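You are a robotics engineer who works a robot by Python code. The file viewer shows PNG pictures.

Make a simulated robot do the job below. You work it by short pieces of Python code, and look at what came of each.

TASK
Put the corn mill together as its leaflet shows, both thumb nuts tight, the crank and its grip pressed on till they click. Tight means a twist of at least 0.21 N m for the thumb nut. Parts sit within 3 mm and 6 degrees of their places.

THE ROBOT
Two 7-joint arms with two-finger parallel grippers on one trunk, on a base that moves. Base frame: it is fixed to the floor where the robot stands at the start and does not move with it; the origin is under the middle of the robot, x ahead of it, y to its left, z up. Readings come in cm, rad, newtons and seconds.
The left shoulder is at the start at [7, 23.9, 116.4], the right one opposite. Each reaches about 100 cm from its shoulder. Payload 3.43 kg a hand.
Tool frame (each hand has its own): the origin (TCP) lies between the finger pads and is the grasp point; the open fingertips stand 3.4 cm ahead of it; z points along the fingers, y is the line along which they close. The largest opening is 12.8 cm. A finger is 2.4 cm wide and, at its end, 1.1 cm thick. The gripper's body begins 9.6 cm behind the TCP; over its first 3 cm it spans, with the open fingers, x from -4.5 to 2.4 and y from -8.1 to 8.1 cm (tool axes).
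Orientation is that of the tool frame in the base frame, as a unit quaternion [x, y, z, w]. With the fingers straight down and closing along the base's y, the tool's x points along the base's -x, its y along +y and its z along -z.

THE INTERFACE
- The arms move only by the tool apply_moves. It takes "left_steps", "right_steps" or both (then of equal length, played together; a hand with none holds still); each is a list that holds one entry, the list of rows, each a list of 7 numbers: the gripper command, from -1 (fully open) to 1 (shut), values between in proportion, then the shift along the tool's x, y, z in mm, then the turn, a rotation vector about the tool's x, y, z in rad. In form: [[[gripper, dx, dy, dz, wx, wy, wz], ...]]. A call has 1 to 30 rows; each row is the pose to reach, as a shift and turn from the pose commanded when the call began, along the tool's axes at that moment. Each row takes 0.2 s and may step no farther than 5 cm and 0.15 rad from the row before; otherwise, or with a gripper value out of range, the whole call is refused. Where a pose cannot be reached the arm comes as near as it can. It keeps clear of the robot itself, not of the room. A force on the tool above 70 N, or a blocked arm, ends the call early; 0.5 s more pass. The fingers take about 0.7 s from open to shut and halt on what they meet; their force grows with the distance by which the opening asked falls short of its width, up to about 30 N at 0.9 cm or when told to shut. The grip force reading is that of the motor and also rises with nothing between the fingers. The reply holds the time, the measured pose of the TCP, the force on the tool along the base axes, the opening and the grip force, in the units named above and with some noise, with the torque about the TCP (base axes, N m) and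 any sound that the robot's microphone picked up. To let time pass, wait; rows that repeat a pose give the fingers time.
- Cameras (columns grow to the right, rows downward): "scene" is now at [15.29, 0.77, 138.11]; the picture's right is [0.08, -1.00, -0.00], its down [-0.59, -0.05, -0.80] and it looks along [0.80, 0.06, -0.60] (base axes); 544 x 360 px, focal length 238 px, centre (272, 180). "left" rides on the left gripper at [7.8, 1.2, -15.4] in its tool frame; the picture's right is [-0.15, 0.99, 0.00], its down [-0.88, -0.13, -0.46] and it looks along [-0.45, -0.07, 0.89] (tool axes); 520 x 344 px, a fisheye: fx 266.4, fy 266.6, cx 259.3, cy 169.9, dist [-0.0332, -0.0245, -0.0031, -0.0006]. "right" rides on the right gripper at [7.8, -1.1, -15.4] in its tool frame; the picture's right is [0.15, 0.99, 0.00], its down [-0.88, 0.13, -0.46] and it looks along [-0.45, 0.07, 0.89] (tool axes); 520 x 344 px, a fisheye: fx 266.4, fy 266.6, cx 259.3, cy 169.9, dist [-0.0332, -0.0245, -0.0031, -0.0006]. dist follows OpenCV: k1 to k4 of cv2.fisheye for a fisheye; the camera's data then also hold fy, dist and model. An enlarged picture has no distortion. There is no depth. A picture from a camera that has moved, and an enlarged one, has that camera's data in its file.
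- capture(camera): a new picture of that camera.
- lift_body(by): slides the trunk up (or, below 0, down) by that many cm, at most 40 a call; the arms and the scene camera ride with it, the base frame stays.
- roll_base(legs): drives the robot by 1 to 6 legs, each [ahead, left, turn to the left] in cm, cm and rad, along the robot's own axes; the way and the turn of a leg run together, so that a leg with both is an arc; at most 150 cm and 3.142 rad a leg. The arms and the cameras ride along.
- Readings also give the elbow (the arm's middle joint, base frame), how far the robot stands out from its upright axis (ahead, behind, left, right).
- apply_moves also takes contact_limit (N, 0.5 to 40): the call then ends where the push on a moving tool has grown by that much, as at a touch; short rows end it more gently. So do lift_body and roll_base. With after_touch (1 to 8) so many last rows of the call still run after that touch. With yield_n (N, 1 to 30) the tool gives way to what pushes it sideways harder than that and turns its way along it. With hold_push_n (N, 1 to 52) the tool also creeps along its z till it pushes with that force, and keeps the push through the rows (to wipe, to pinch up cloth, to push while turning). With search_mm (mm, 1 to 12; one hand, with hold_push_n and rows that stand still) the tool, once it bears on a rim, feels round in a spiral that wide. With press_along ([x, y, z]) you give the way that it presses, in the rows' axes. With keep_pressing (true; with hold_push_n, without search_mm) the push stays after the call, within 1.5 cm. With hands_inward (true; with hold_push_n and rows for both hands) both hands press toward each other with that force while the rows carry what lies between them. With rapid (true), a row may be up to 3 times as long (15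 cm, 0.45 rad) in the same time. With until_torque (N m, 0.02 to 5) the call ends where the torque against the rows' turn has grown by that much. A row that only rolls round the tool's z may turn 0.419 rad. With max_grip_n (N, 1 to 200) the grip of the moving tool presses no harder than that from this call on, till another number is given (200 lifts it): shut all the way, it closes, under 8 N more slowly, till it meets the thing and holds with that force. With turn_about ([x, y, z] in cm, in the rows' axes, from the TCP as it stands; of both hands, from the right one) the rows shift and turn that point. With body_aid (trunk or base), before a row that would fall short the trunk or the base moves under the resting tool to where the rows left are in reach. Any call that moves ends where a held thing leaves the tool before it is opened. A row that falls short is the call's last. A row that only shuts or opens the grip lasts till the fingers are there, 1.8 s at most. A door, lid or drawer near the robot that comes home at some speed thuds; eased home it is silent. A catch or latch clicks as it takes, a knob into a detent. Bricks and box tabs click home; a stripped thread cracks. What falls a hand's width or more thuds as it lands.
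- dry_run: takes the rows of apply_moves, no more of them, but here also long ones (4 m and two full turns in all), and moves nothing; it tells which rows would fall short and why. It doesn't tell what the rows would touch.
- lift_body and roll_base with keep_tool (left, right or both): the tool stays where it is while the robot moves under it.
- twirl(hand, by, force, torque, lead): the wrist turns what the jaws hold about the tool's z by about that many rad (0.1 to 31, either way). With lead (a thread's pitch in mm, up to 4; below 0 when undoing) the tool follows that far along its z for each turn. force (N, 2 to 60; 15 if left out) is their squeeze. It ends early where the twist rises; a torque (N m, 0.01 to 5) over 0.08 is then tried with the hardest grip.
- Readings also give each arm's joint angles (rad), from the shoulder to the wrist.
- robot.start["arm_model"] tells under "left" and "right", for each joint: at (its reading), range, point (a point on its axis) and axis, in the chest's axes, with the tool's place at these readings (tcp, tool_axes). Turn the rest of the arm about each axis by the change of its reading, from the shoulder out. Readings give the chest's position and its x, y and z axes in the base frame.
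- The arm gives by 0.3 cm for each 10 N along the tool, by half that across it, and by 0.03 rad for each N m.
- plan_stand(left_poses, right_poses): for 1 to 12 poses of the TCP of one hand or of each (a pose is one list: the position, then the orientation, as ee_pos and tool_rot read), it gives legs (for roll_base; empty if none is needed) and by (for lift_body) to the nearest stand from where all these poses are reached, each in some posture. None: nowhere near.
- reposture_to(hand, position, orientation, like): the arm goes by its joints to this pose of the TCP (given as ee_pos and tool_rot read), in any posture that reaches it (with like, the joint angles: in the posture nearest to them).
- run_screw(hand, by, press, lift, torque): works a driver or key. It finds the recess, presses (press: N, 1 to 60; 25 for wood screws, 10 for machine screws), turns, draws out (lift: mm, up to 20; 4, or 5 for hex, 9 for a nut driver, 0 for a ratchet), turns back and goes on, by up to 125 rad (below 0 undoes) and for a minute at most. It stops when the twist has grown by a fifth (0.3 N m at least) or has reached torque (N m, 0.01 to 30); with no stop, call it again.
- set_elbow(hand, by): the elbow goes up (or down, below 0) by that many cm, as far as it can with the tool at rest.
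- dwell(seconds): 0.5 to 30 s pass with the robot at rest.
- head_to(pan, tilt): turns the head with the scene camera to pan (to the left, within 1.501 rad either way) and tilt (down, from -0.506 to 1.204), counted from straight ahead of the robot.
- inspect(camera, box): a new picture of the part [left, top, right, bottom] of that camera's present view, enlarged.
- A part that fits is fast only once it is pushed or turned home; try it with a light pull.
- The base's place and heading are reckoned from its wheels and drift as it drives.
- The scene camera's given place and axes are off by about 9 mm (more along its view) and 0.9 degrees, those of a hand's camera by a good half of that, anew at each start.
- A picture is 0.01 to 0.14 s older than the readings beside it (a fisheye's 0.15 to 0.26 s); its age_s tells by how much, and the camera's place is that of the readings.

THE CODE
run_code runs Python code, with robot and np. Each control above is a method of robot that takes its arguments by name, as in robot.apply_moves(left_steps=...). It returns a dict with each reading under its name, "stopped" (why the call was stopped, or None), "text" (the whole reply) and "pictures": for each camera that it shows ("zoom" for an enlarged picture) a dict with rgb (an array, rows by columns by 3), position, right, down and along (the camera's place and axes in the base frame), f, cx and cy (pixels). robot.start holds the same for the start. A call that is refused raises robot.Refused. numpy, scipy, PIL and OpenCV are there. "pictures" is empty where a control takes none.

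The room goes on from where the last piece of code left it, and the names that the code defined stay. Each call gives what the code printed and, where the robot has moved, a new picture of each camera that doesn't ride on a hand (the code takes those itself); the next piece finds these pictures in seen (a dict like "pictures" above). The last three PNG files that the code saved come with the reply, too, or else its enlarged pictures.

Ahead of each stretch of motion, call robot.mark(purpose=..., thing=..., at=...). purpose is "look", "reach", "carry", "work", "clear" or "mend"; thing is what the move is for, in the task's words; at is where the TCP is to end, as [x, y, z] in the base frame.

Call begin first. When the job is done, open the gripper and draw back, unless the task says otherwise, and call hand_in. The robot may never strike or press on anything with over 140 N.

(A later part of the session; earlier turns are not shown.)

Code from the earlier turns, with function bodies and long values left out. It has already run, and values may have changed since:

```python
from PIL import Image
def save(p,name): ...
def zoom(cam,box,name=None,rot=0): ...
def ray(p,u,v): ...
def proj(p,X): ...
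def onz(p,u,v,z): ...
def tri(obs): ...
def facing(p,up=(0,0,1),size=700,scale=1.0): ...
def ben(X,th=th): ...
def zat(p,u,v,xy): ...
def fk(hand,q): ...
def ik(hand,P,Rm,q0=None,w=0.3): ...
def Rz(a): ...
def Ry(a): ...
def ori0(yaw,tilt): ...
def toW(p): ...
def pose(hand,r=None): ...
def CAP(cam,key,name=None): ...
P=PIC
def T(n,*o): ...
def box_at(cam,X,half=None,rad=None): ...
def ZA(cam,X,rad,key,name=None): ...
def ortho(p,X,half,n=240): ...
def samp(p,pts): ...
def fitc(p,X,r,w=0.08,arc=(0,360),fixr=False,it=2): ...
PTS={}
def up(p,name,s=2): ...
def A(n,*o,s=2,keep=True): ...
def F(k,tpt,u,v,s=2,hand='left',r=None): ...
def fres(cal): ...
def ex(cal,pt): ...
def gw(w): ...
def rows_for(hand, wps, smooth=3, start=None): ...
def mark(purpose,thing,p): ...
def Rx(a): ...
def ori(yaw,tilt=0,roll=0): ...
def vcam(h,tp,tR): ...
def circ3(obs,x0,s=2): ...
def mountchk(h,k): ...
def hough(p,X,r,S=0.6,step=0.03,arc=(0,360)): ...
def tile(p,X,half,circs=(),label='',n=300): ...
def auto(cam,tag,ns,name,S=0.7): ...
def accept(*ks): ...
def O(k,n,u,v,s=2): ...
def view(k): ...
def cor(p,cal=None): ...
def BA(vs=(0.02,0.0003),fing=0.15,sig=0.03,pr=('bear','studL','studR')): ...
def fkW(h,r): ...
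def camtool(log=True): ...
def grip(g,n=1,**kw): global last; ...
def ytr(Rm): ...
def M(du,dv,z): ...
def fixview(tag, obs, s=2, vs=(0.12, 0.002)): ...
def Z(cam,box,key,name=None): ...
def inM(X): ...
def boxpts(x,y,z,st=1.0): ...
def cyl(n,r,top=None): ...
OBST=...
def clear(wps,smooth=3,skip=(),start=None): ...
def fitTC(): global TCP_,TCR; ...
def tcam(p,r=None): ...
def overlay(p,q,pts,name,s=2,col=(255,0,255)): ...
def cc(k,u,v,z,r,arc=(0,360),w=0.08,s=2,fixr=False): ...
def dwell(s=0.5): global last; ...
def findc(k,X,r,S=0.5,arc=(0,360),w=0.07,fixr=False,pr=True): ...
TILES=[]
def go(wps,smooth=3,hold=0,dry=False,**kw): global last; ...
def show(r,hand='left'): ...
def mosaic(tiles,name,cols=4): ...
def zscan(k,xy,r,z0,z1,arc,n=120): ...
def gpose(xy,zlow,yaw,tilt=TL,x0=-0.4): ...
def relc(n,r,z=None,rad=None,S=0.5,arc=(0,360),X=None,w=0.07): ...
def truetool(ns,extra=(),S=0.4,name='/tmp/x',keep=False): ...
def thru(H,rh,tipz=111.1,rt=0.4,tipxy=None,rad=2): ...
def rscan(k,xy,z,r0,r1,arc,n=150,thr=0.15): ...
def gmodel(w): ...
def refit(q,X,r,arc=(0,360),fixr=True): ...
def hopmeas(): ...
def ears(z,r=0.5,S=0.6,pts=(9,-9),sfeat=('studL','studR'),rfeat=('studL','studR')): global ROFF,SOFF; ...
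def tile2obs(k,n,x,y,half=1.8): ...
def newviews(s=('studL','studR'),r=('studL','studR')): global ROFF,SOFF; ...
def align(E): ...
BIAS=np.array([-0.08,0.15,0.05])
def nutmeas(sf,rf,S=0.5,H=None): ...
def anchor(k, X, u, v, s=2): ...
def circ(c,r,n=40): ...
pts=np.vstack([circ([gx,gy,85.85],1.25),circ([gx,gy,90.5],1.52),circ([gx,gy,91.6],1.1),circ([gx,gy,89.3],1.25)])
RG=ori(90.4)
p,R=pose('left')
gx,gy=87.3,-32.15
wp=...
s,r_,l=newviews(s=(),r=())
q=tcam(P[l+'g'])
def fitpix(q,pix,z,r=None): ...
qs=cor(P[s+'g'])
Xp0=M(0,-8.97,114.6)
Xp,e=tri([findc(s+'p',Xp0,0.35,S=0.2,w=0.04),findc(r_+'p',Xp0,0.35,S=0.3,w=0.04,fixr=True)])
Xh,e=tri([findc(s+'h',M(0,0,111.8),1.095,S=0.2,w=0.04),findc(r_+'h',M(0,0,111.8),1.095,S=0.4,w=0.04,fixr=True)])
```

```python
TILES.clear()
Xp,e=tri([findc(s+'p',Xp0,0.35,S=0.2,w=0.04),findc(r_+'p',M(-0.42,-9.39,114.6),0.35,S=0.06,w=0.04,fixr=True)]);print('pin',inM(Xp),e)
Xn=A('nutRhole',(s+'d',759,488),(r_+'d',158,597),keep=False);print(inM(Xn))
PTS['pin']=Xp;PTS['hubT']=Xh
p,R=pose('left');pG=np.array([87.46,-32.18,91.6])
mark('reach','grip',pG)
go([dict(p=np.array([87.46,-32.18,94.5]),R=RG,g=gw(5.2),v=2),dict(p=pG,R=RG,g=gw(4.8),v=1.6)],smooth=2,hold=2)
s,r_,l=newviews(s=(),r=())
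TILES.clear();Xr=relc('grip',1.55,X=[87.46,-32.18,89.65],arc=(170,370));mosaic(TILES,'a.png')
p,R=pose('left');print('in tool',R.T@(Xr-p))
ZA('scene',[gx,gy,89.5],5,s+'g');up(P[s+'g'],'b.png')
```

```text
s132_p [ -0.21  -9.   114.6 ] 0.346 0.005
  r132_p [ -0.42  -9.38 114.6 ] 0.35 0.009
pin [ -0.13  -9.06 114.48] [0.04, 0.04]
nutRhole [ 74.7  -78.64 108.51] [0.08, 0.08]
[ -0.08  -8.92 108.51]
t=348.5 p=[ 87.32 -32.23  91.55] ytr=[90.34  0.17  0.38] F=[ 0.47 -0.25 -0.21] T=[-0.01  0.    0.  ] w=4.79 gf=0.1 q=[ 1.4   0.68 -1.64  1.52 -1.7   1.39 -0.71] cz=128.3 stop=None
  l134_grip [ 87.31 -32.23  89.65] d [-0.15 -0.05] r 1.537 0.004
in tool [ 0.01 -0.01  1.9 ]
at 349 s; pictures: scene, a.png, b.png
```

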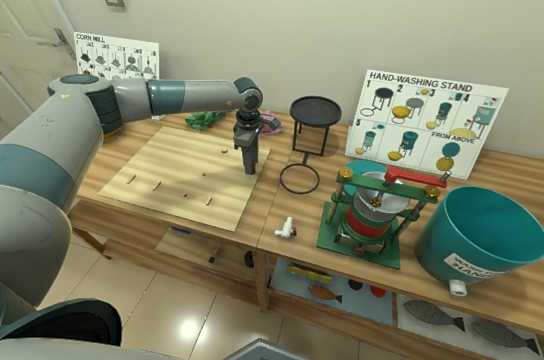

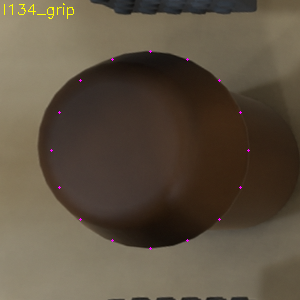

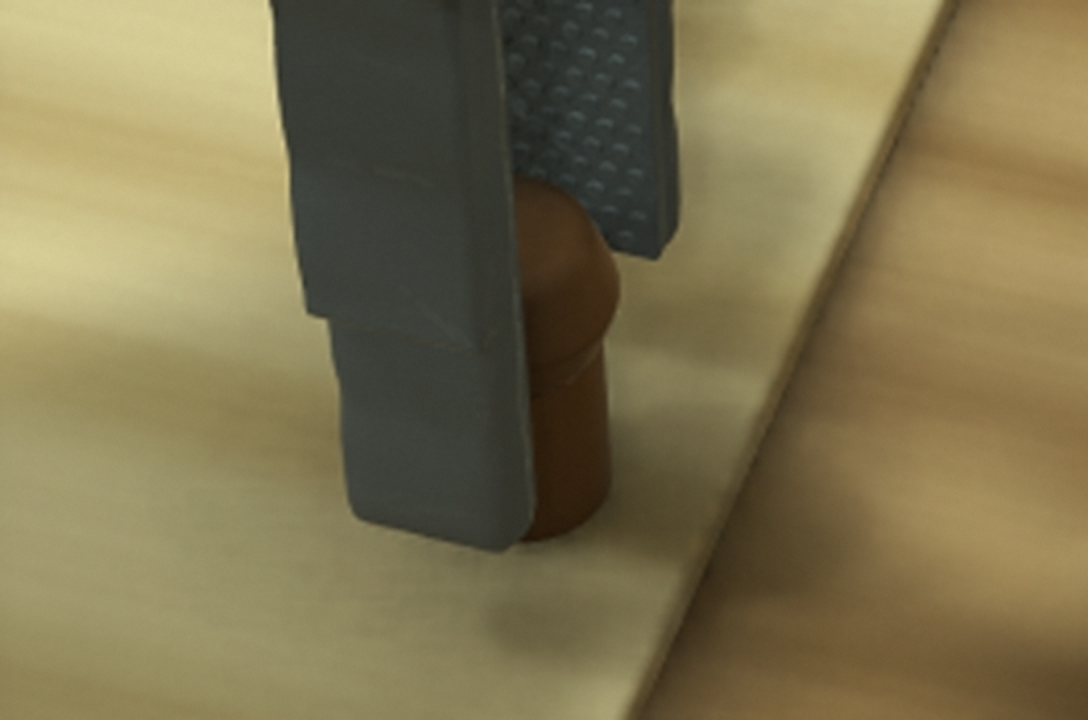

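```python
grip(1,max_grip_n=200)
s,r_,l=newviews(s=(),r=())
p,R=pose('left')
TILES.clear();Xr=relc('grip',1.55,X=p+R@[0,0,1.9],arc=(200,340));mosaic(TILES,'a.png')
print('in tool',R.T@(Xr-p))
ZA('left',p+R@[0,0,3],4,l+'g');up(P[l+'g'],'b.png');KG0=l+'g'
```

```text
t=349.5 p=[ 87.3  -32.17  91.57] ytr=[90.5  -0.18  0.29] F=[-0.14  0.12 -0.16] T=[-0.01 -0.    0.04] w=2.93 gf=29.9 q=[ 1.4   0.68 -1.63  1.52 -1.7   1.39 -0.71] cz=128.3 stop=None
  l136_grip [ 87.29 -32.22  89.67] d [-0.   -0.04] r 1.524 0.011
in tool [0.04 0.   1.9 ]
at 350 s; pictures: scene, a.png, b.png
```

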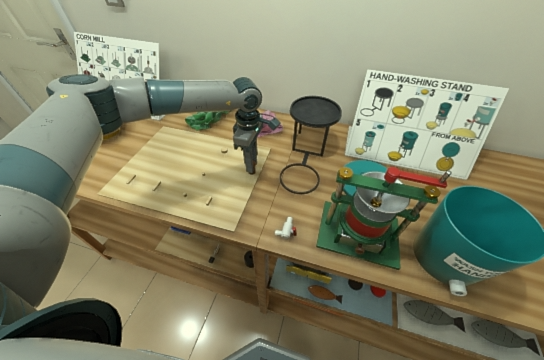

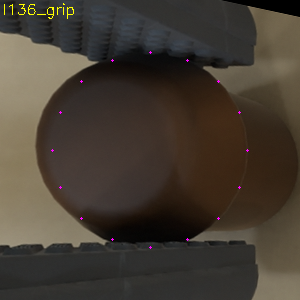

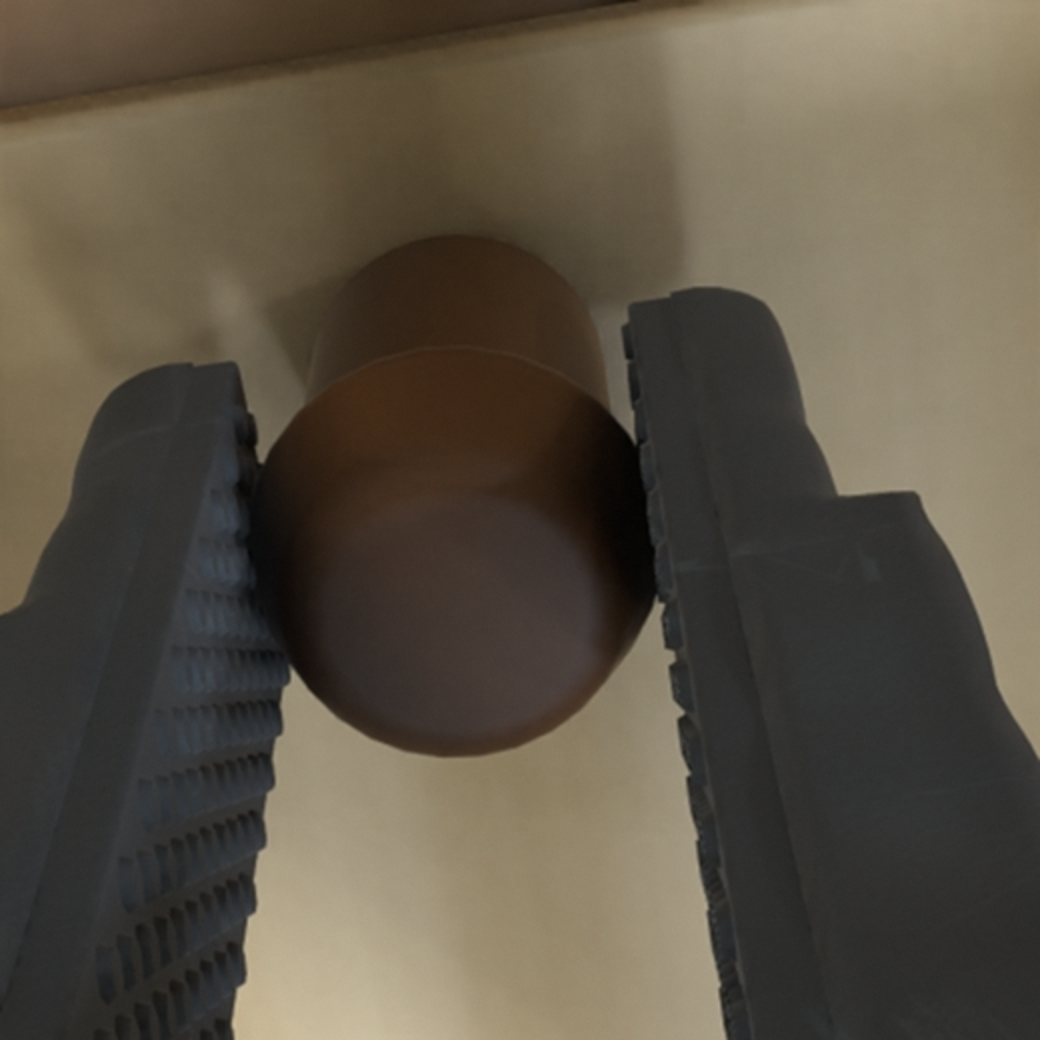

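```python
p,R=pose('left')
q=tcam(P[KG0]);xb,_=fitpix(q,[(310,375),(325,312),(380,257),(455,235),(530,253),(585,307),(605,370)],85.85)
GB=R.T@(np.r_[xb[:2],85.85]-p);print('bottom in tool',GB,xb[2])
OBST.pop('grip');OBST['hub']=(*PTS['hubT'][:2],1.3,111.8);OBST['pin']=(*PTS['pin'][:2],0.5,114.5)
pT=PTS['pin']+[0.04,0,1.0]-RG@GB-BIAS
wp=[dict(p=p+[0,0,5.5],R=R,v=2.2),dict(p=np.array([84.5,-40,112.]),R=RG,v=4.5),dict(p=np.array([78.5,-57,123.]),R=RG,v=4.5),dict(p=pT+[0,4,2.0],R=RG,v=4),dict(p=pT+[0,0,1.0],R=RG,v=2),dict(p=pT,R=RG,v=1)]
clear(wp)
_,path=rows_for('left',wp);bot=path+RG@GB
print({n:round(float(np.min(np.maximum(np.hypot(bot[:,0]-x,bot[:,1]-y)-rr-1.3,bot[:,2]-t))),1) for n,(x,y,rr,t) in OBST.items() if n in('pin','hub','nutL','stand')})
mark('carry','grip',pT-[0,0,3.9])
go(wp,hold=2)
s,r_,l=newviews(s=(),r=())
p,R=pose('left');print(inM(p+R@GB+BIAS),inM(PTS['pin']))
ZA('scene',M(0,-9,114.5),4.5,s+'d');ZA('right',M(0,-9,114.5),4.5,r_+'d');ZA('left',p+R@[0,0,3],4,l+'g')
up(P[s+'d'],'a.png');up(P[r_+'d'],'b.png');up(P[l+'g'],'c.png')
```

```text
bottom in tool [-0.06 -0.01  5.72] 1.2977231446378907
clearance {'holder': 5.0, 'pin': 3.4}
{'stand': 15.5, 'nutL': 6.8, 'hub': 5.3, 'pin': 0.9}
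t=354.4 p=[ 74.75 -79.04 120.96] ytr=[90.09  0.19  0.12] F=[-0.54  0.1  -0.42] T=[ 0.02 -0.01  0.  ] w=2.93 gf=30.0 q=[ 1.84 -0.21 -1.47  1.24 -1.33  1.69 -0.1 ] cz=128.31 stop=None
[ -0.12  -9.09 115.29] [ -0.13  -9.06 114.48]
at 354 s; pictures: scene, a.png, b.png, c.png
```

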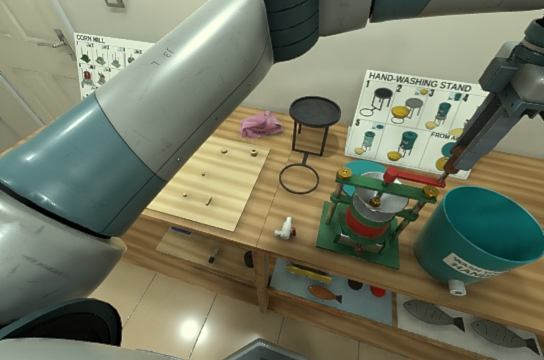

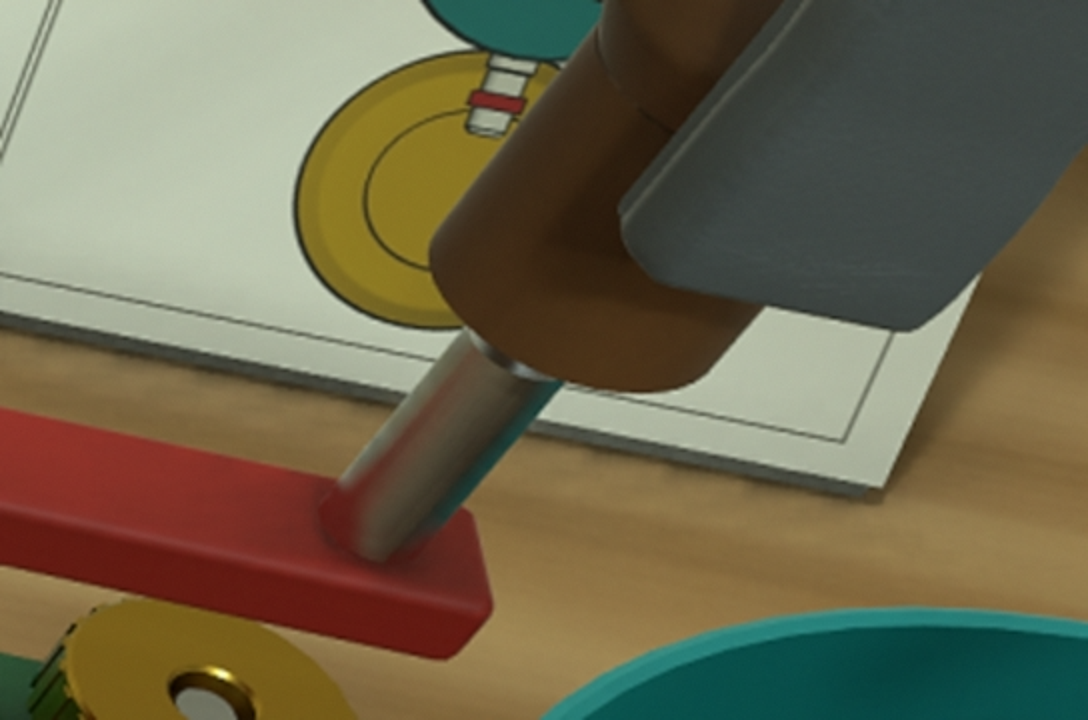

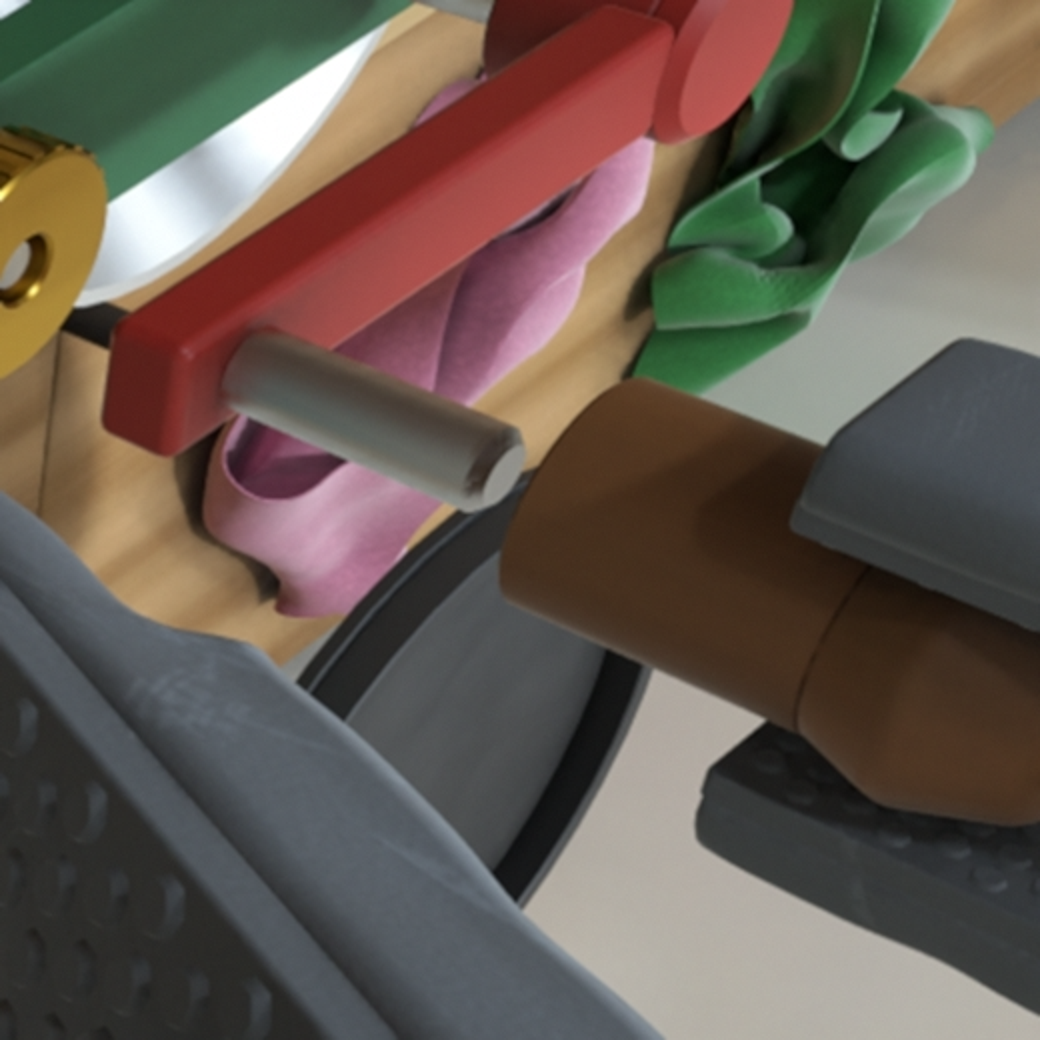

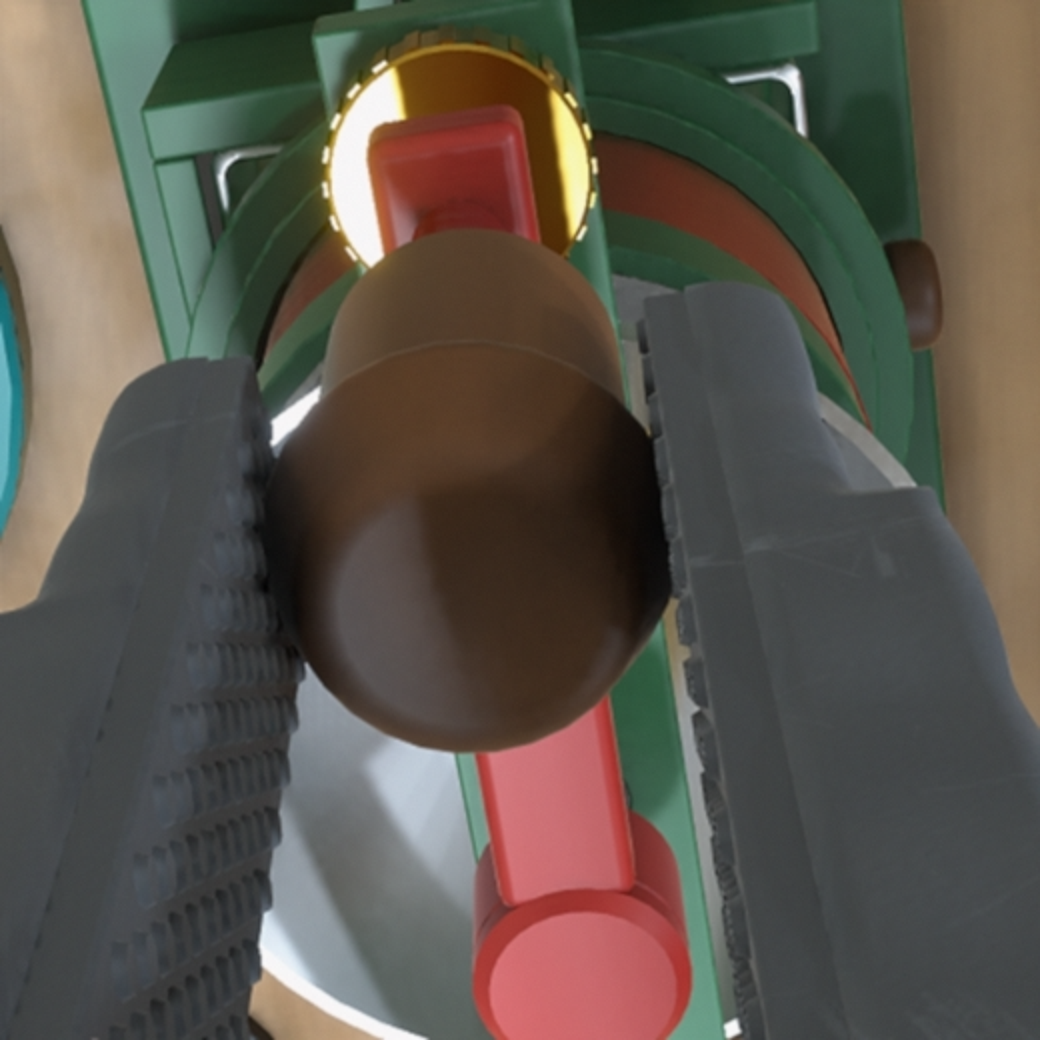

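```python
from scipy.ndimage import map_coordinates,gaussian_filter
def edgepts(k,a,b,n=12,w=8):
    im=gaussian_filter(np.asarray(P[k]['rgb']).astype(float),(0.7,0.7,0));a=(np.array(a,float)+.5)/2-.5;b=(np.array(b,float)+.5)/2-.5
    t=(b-a)/np.linalg.norm(b-a);nr=np.array([-t[1],t[0]]);out=[]
    for f in np.linspace(0.08,0.92,n):
        c=a+(b-a)*f;ss=np.arange(-w/2,w/2,0.1);xy=c+ss[:,None]*nr
        v=np.stack([map_coordinates(im[...,j],[xy[:,1],xy[:,0]],order=3) for j in range(3)],1)
        g=np.linalg.norm(np.gradient(v,axis=0),axis=1);out.append(xy[g.argmax()])
    return np.array(out)
def side(k,a,b,X):
    q=cor(P[k]);res=[]
    for u,v in edgepts(k,a,b):
        o,d=ray(q,u,v);h=d[:2]/np.linalg.norm(d[:2]);w=X[:2]-o[:2];res.append((-(h[0]*w[1]-h[1]*w[0]),o[2]+d[2]/np.linalg.norm(d[:2])*(w@h)))
    res=np.array(res);return np.median(res[:,0]),res
X=PTS['pin'];rows=[];rhs=[]
for k,pe,se in ((s+'d',[((468,330),(335,483)),((565,383),(440,528))],[((597,28),(437,236)),((765,307),(708,370))]),(r_+'d',[((290,338),(505,422)),((250,415),(462,510))],[((655,381),(822,445)),((520,606),(790,726))])):
    a=[side(k,*e,X)[0] for e in pe];b=[side(k,*e,X)[0] for e in se]
    print(k,'pin',np.round(a,3),'stem',np.round(b,3),'off',round(np.mean(b)-np.mean(a),3),'slopes',[round(np.degrees(np.polyfit(side(k,*e,X)[1][:,1],side(k,*e,X)[1][:,0],1)[0]),2) for e in pe+se])
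    w=X[:2]-cor(P[k])['position'][:2];w/=np.linalg.norm(w);rows.append([-w[1],w[0]]);rhs.append(np.mean(b)-np.mean(a))
OFF=np.linalg.solve(rows,rhs);print('stem - pin',OFF)
```

```text
s137_d pin [ 0.51 -0.48] stem [ 1.24 -1.35] off -0.073 slopes [np.float64(-0.17), np.float64(-0.18), np.float64(0.48), np.float64(0.26)]
r137_d pin [ 0.54 -0.45] stem [ 1.46 -1.13] off 0.12 slopes [np.float64(0.13), np.float64(0.18), np.float64(-0.34), np.float64(-1.41)]
stem - pin [-0.15  0.  ]
at 354 s; pictures: none, as the robot has not moved
```

```python
p,R=pose('left')
d=np.array([0.13,0.0,0])
pA=p+d+[0,0,-0.5];pB=p+d+[0,0,-3.7]
mark('carry','grip',pB)
go([dict(p=pA,R=R,g=1,n=2),dict(p=p+d+[0,0,-1.3],R=R,g=1,n=4),dict(p=pB,R=R,g=1,n=6)],smooth=0,hold=3,contact_limit=5)
p,R=pose('left');print(inM(p+R@GB+BIAS))
s,r_,l=newviews(s=(),r=())
ZA('right',M(0,-7,112.5),6,r_+'d');up(P[r_+'d'],'b.png')
```

```text
t=357.6 p=[ 74.7  -79.01 117.43] ytr=[89.93  0.25  0.03] F=[ 0.43 -0.5   1.43] T=[ 0.03 -0.07 -0.01] w=2.93 gf=29.9 q=[ 1.8  -0.2  -1.51  1.28 -1.37  1.65 -0.08] cz=128.31 stop=None
    heard : snap
[ -0.15  -9.05 111.76]
at 358 s; pictures: scene, b.png
```

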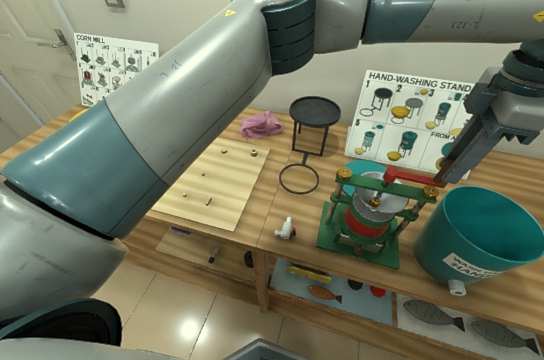

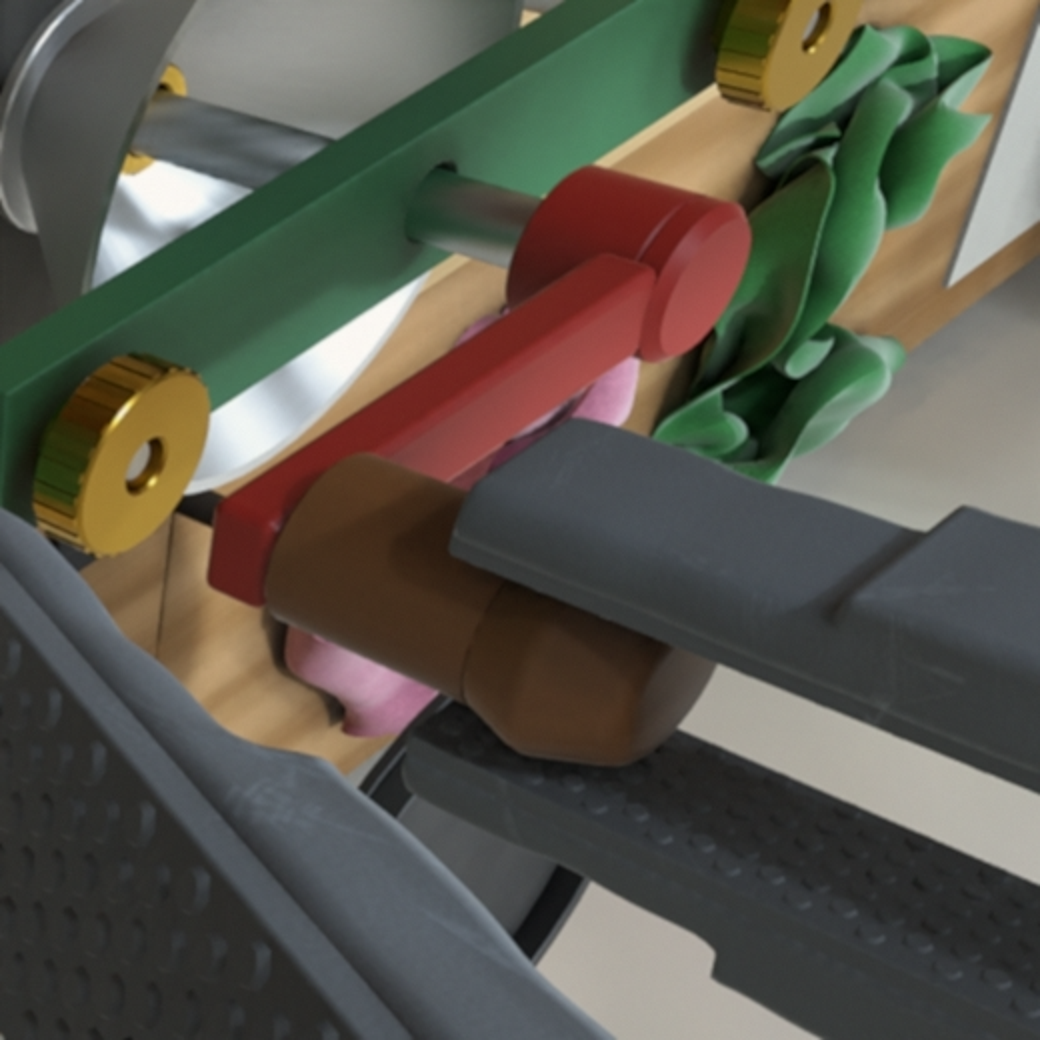

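```python
ZA('scene',M(0,-9,112.5),3.5,s+'e');ZA('right',M(0,-9,112.5),3.5,r_+'e')
px,py=PTS['pin'][:2]
pts=np.vstack([circ([px,py,111.55],1.3),circ([px,py,111.55+3.8],1.55)])
overlay(P[s+'e'],cor(P[s+'e']),pts,'a.png');overlay(P[r_+'e'],cor(P[r_+'e']),pts,'b.png')
pts=np.vstack([circ([px,py,111.45],0.5),circ([px,py,114.48],0.35),circ([px-0.15,py,115.25],1.3)])
overlay(P['r137_d'],cor(P['r137_d']),pts,'c.png')
```

```text
at 358 s; pictures: a.png, b.png, c.png
```

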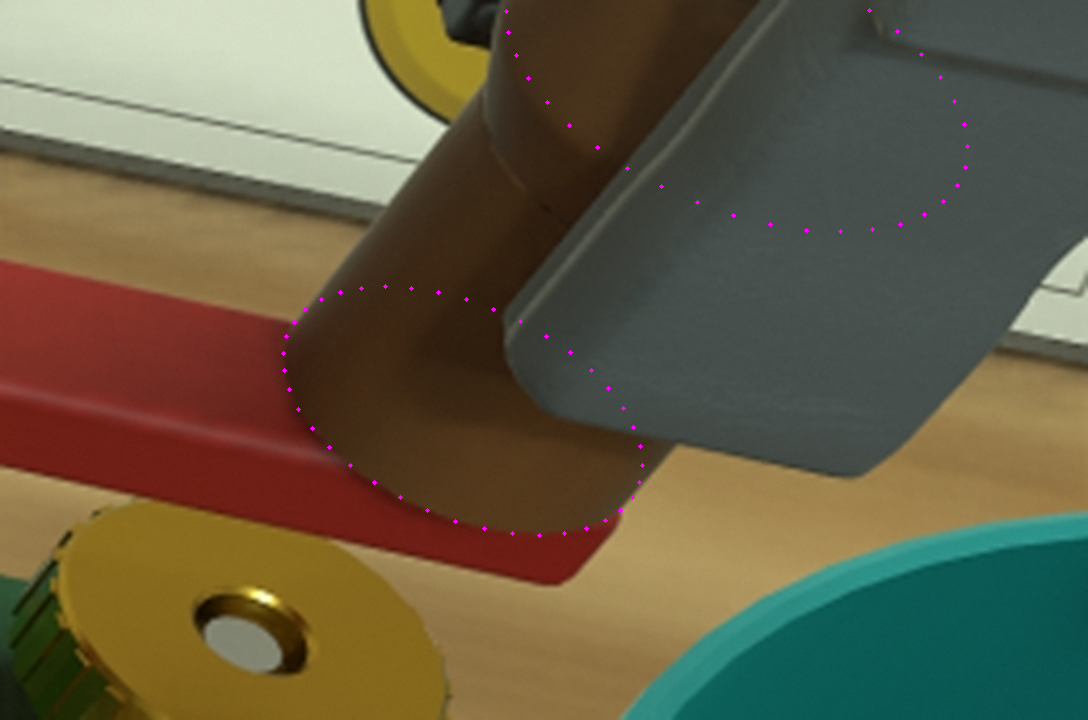

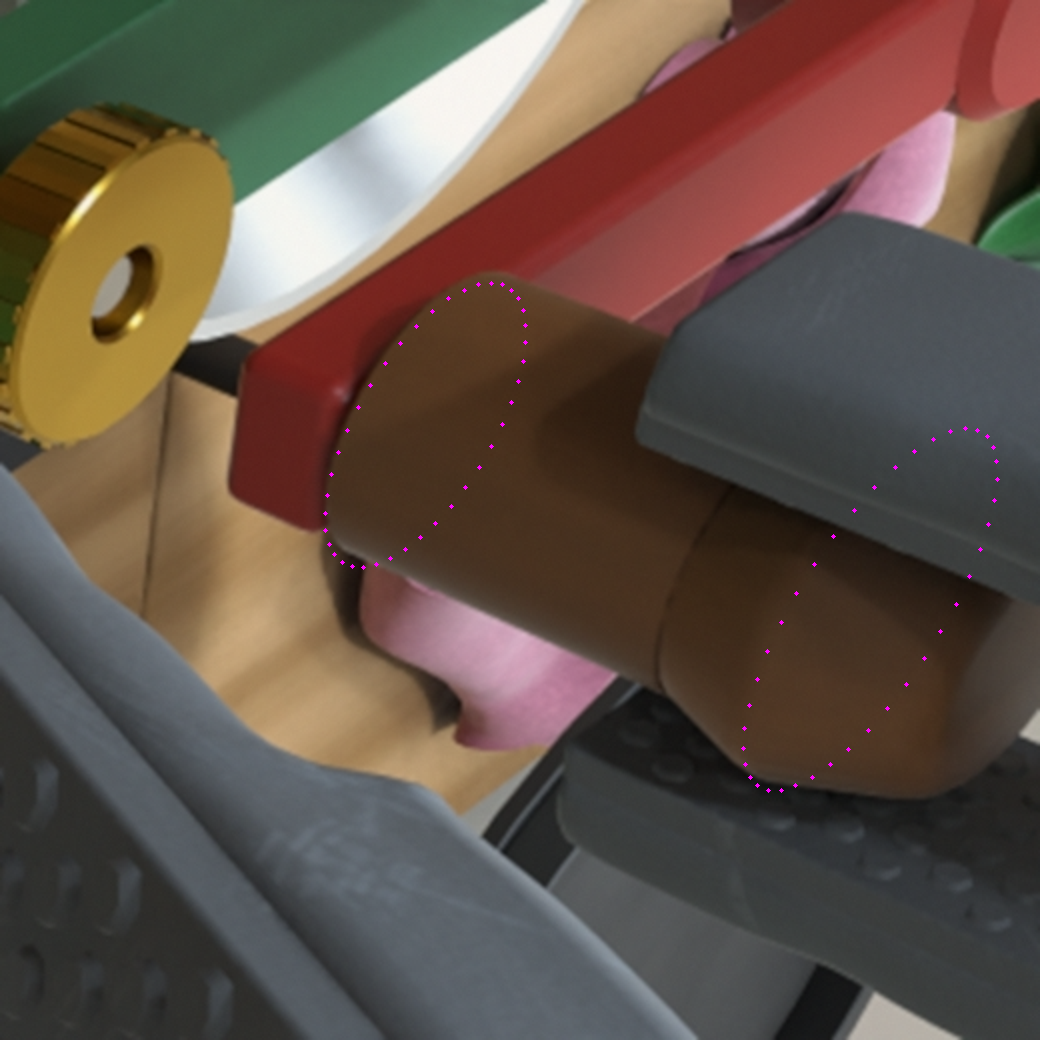

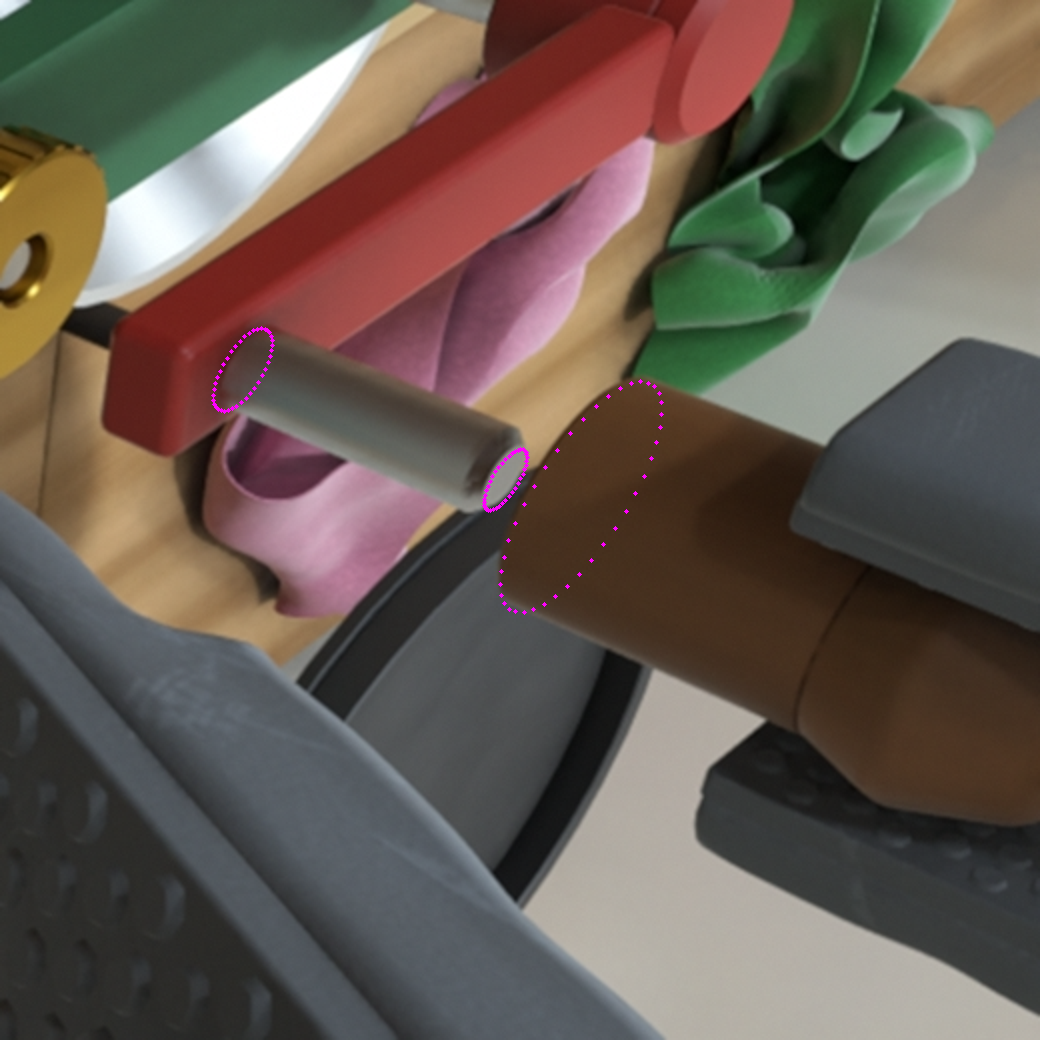

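```python
p,R=pose('left')
mark('work','grip',p+[0,0,0.1])
r=go([dict(p=p+[0,0,0.27],R=R,g=1,n=2)],smooth=0,hold=3)
ZA('right',M(0,-9,112.5),3.5,r_+'f')
pts=np.vstack([circ([px,py,111.55],1.3),circ([px,py,111.55+3.8],1.55)])
overlay(P[r_+'f'],cor(P[r_+'f']),pts,'b.png')
```

```text
t=358.7 p=[ 74.99 -79.05 117.37] ytr=[89.93  0.19  0.12] F=[ 0.2   1.03 -4.18] T=[-0.06  0.02  0.04] w=2.93 gf=30.3 q=[ 1.8  -0.2  -1.51  1.27 -1.36  1.65 -0.08] cz=128.3 stop=None
at 359 s; pictures: scene, b.png
```

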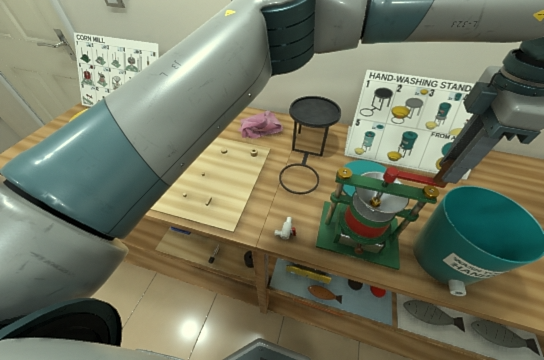

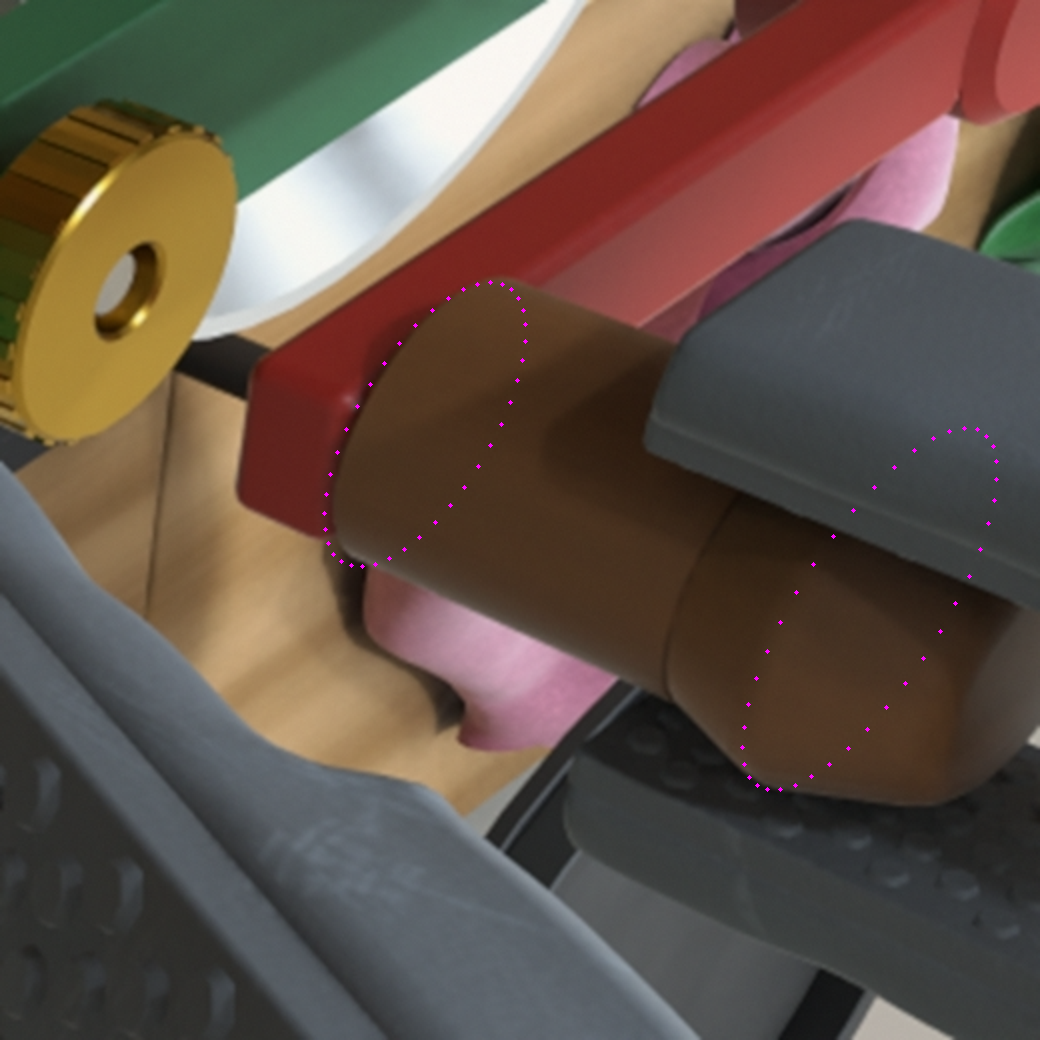

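```python
p,R=pose('left');pE=np.array([66,-68,131.])
mark('clear','grip',pE)
grip(gw(7))
p,R=pose('left')
wp=[dict(p=p+[0,0,6.5],R=R,g=gw(9),v=3),dict(p=pE,R=R,g=-1,v=4)]
go(wp,dry=True)
go(wp,hold=2)
s,r_,l=newviews(s=(),r=())
ZA('scene',M(0,-1,100),19,s+'all');ZA('right',M(0,0,102),18,r_+'all');ZA('left',M(0,-1,103),16,l+'all')
up(P[s+'all'],'a.png');up(P[r_+'all'],'b.png');up(P[l+'all'],'c.png')
```

```text
t=359.7 p=[ 74.95 -79.07 117.37] ytr=[89.93  0.19  0.12] F=[-0.01  0.08 -0.32] T=[-0.01  0.05  0.02] w=6.98 gf=0.1 q=[ 1.8  -0.2  -1.51  1.27 -1.36  1.65 -0.08] cz=128.31 stop=None
rows 10 every row is in reach
t=362.3 p=[ 65.79 -67.78 131.29] ytr=[89.93  0.41 -0.01] F=[-0.56  0.24 -0.11] T=[0.01 0.   0.  ] w=12.71 gf=0.0 q=[ 2.03  0.06 -1.38  1.66 -1.09  1.73  0.12] cz=128.32 stop=None
at 362 s; pictures: scene, a.png, b.png, c.png
```

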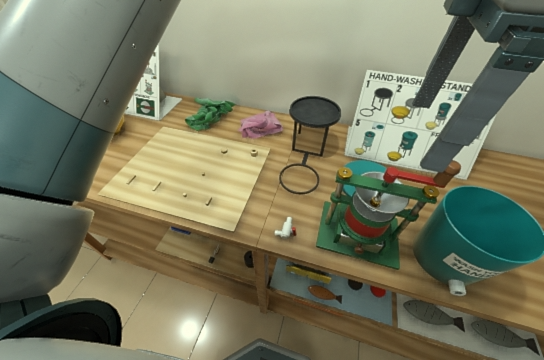

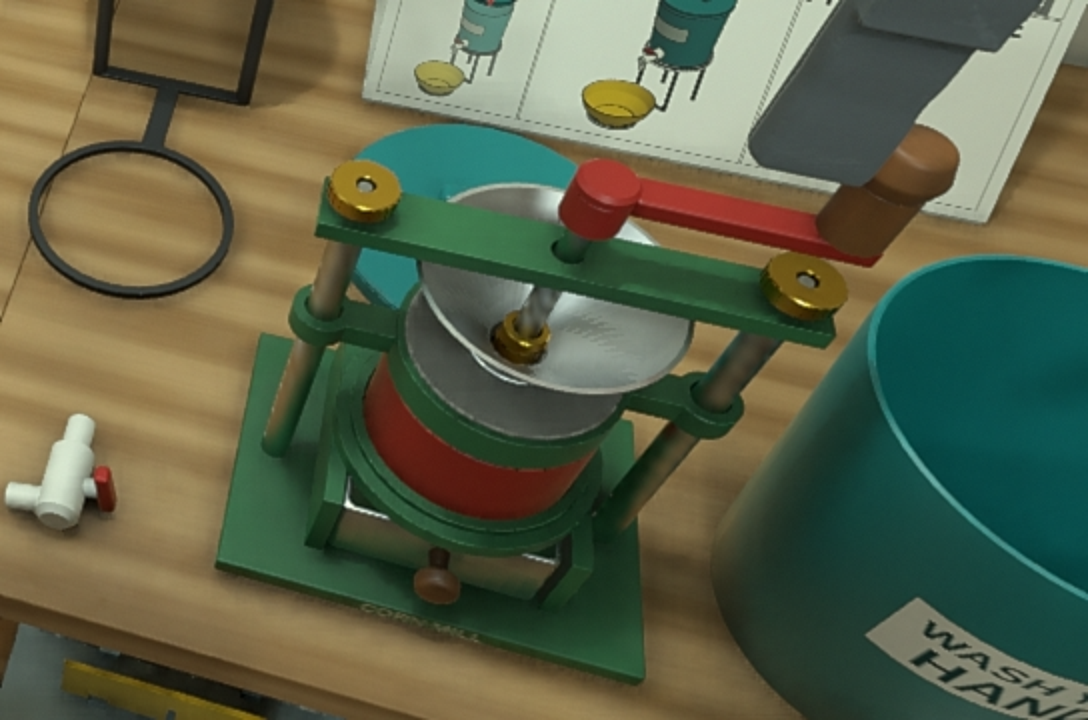

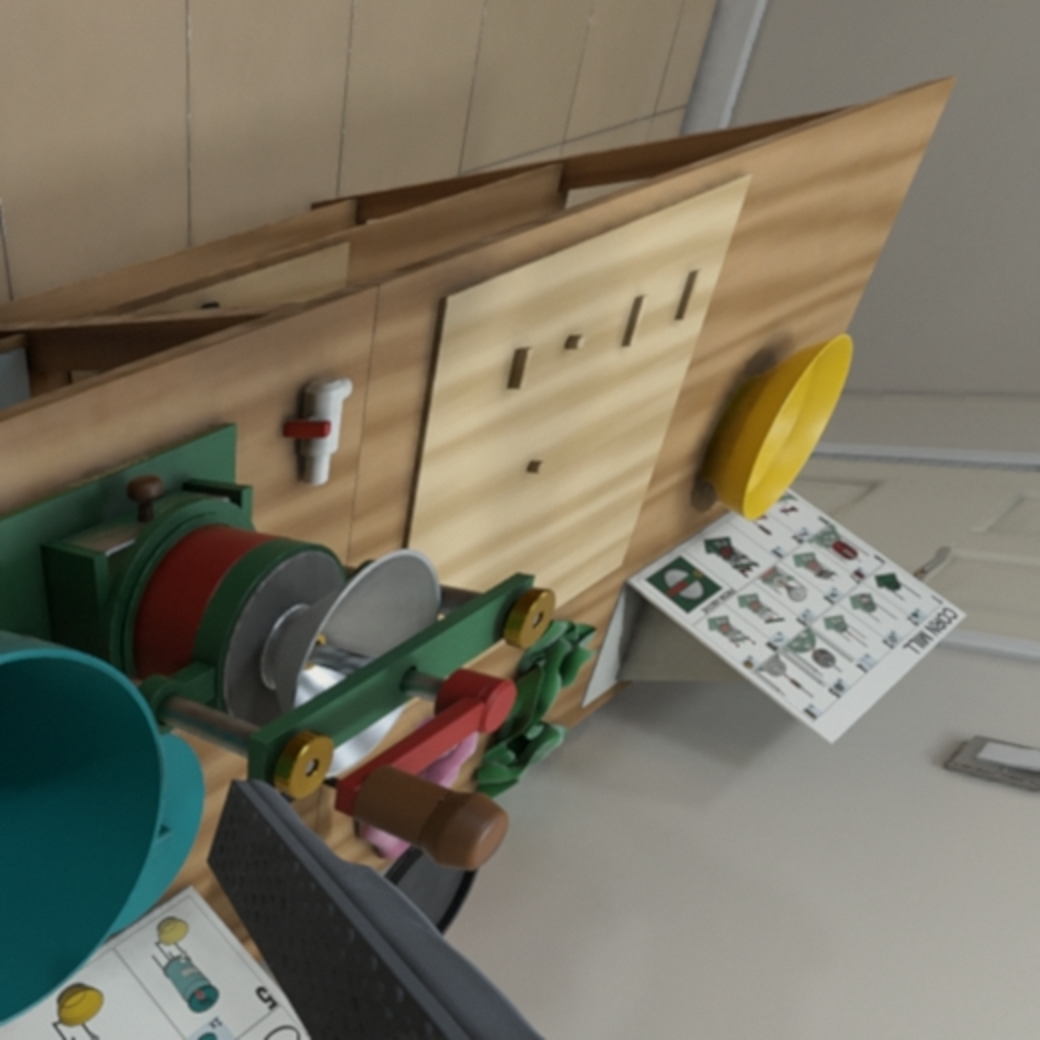

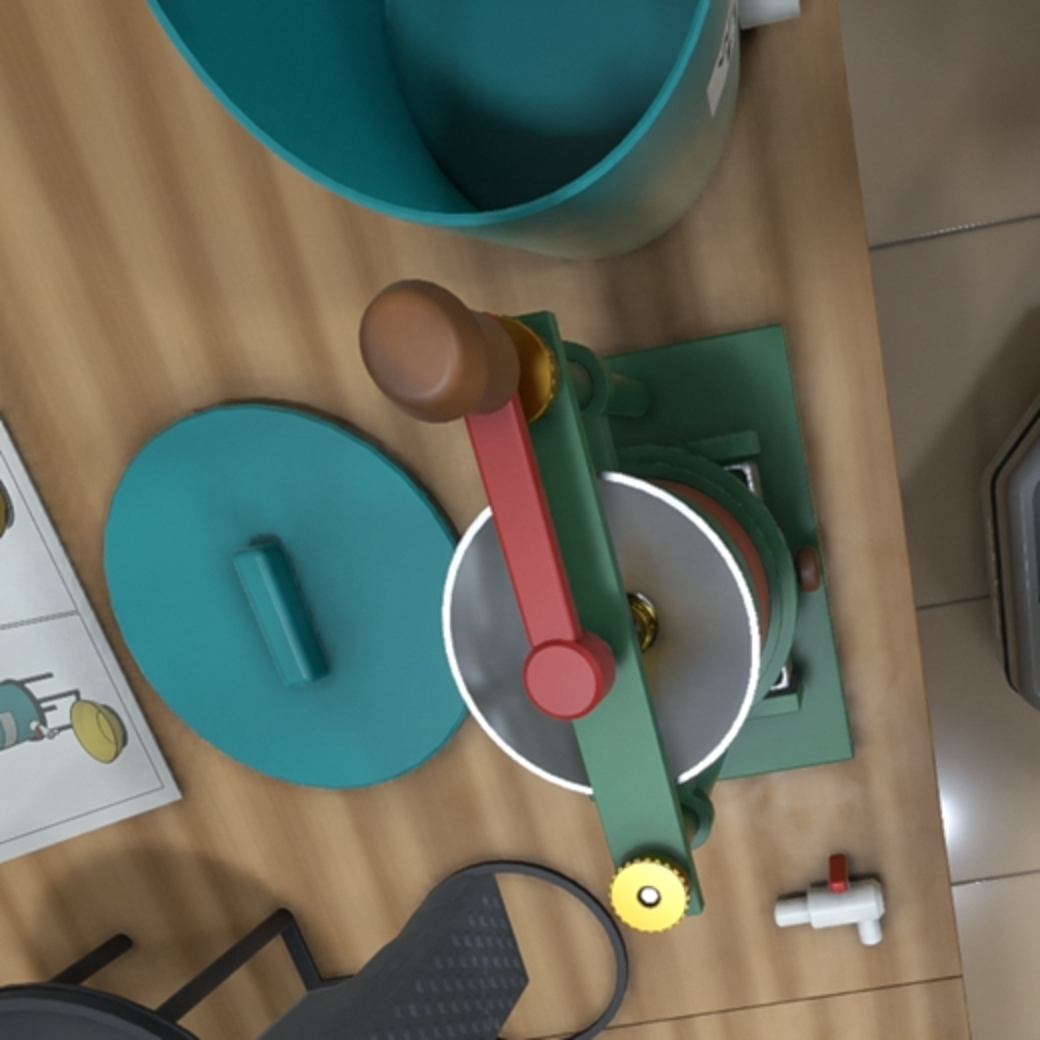

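```python
q=cor(P[r_+'all']);o,d=ray(q,795/2,610/2);Xl=o+d*135
ZA('right',Xl,19,r_+'leaf')
im=Image.fromarray(np.asarray(P[r_+'leaf']['rgb']).astype(np.uint8));im=im.resize((im.width*2,im.height*2),Image.BICUBIC).rotate(130,resample=Image.BICUBIC);im.save('a.png')
ZA('scene',M(-3,0,92),9,s+'low');up(P[s+'low'],'b.png')
ZA('right',M(0,-3,109),10,r_+'top')
im=Image.fromarray(np.asarray(P[r_+'top']['rgb']).astype(np.uint8));im=im.resize((im.width*2,im.height*2),Image.BICUBIC).rotate(108,resample=Image.BICUBIC);im.save('c.png')
```

```text
at 362 s; pictures: a.png, b.png, c.png
```

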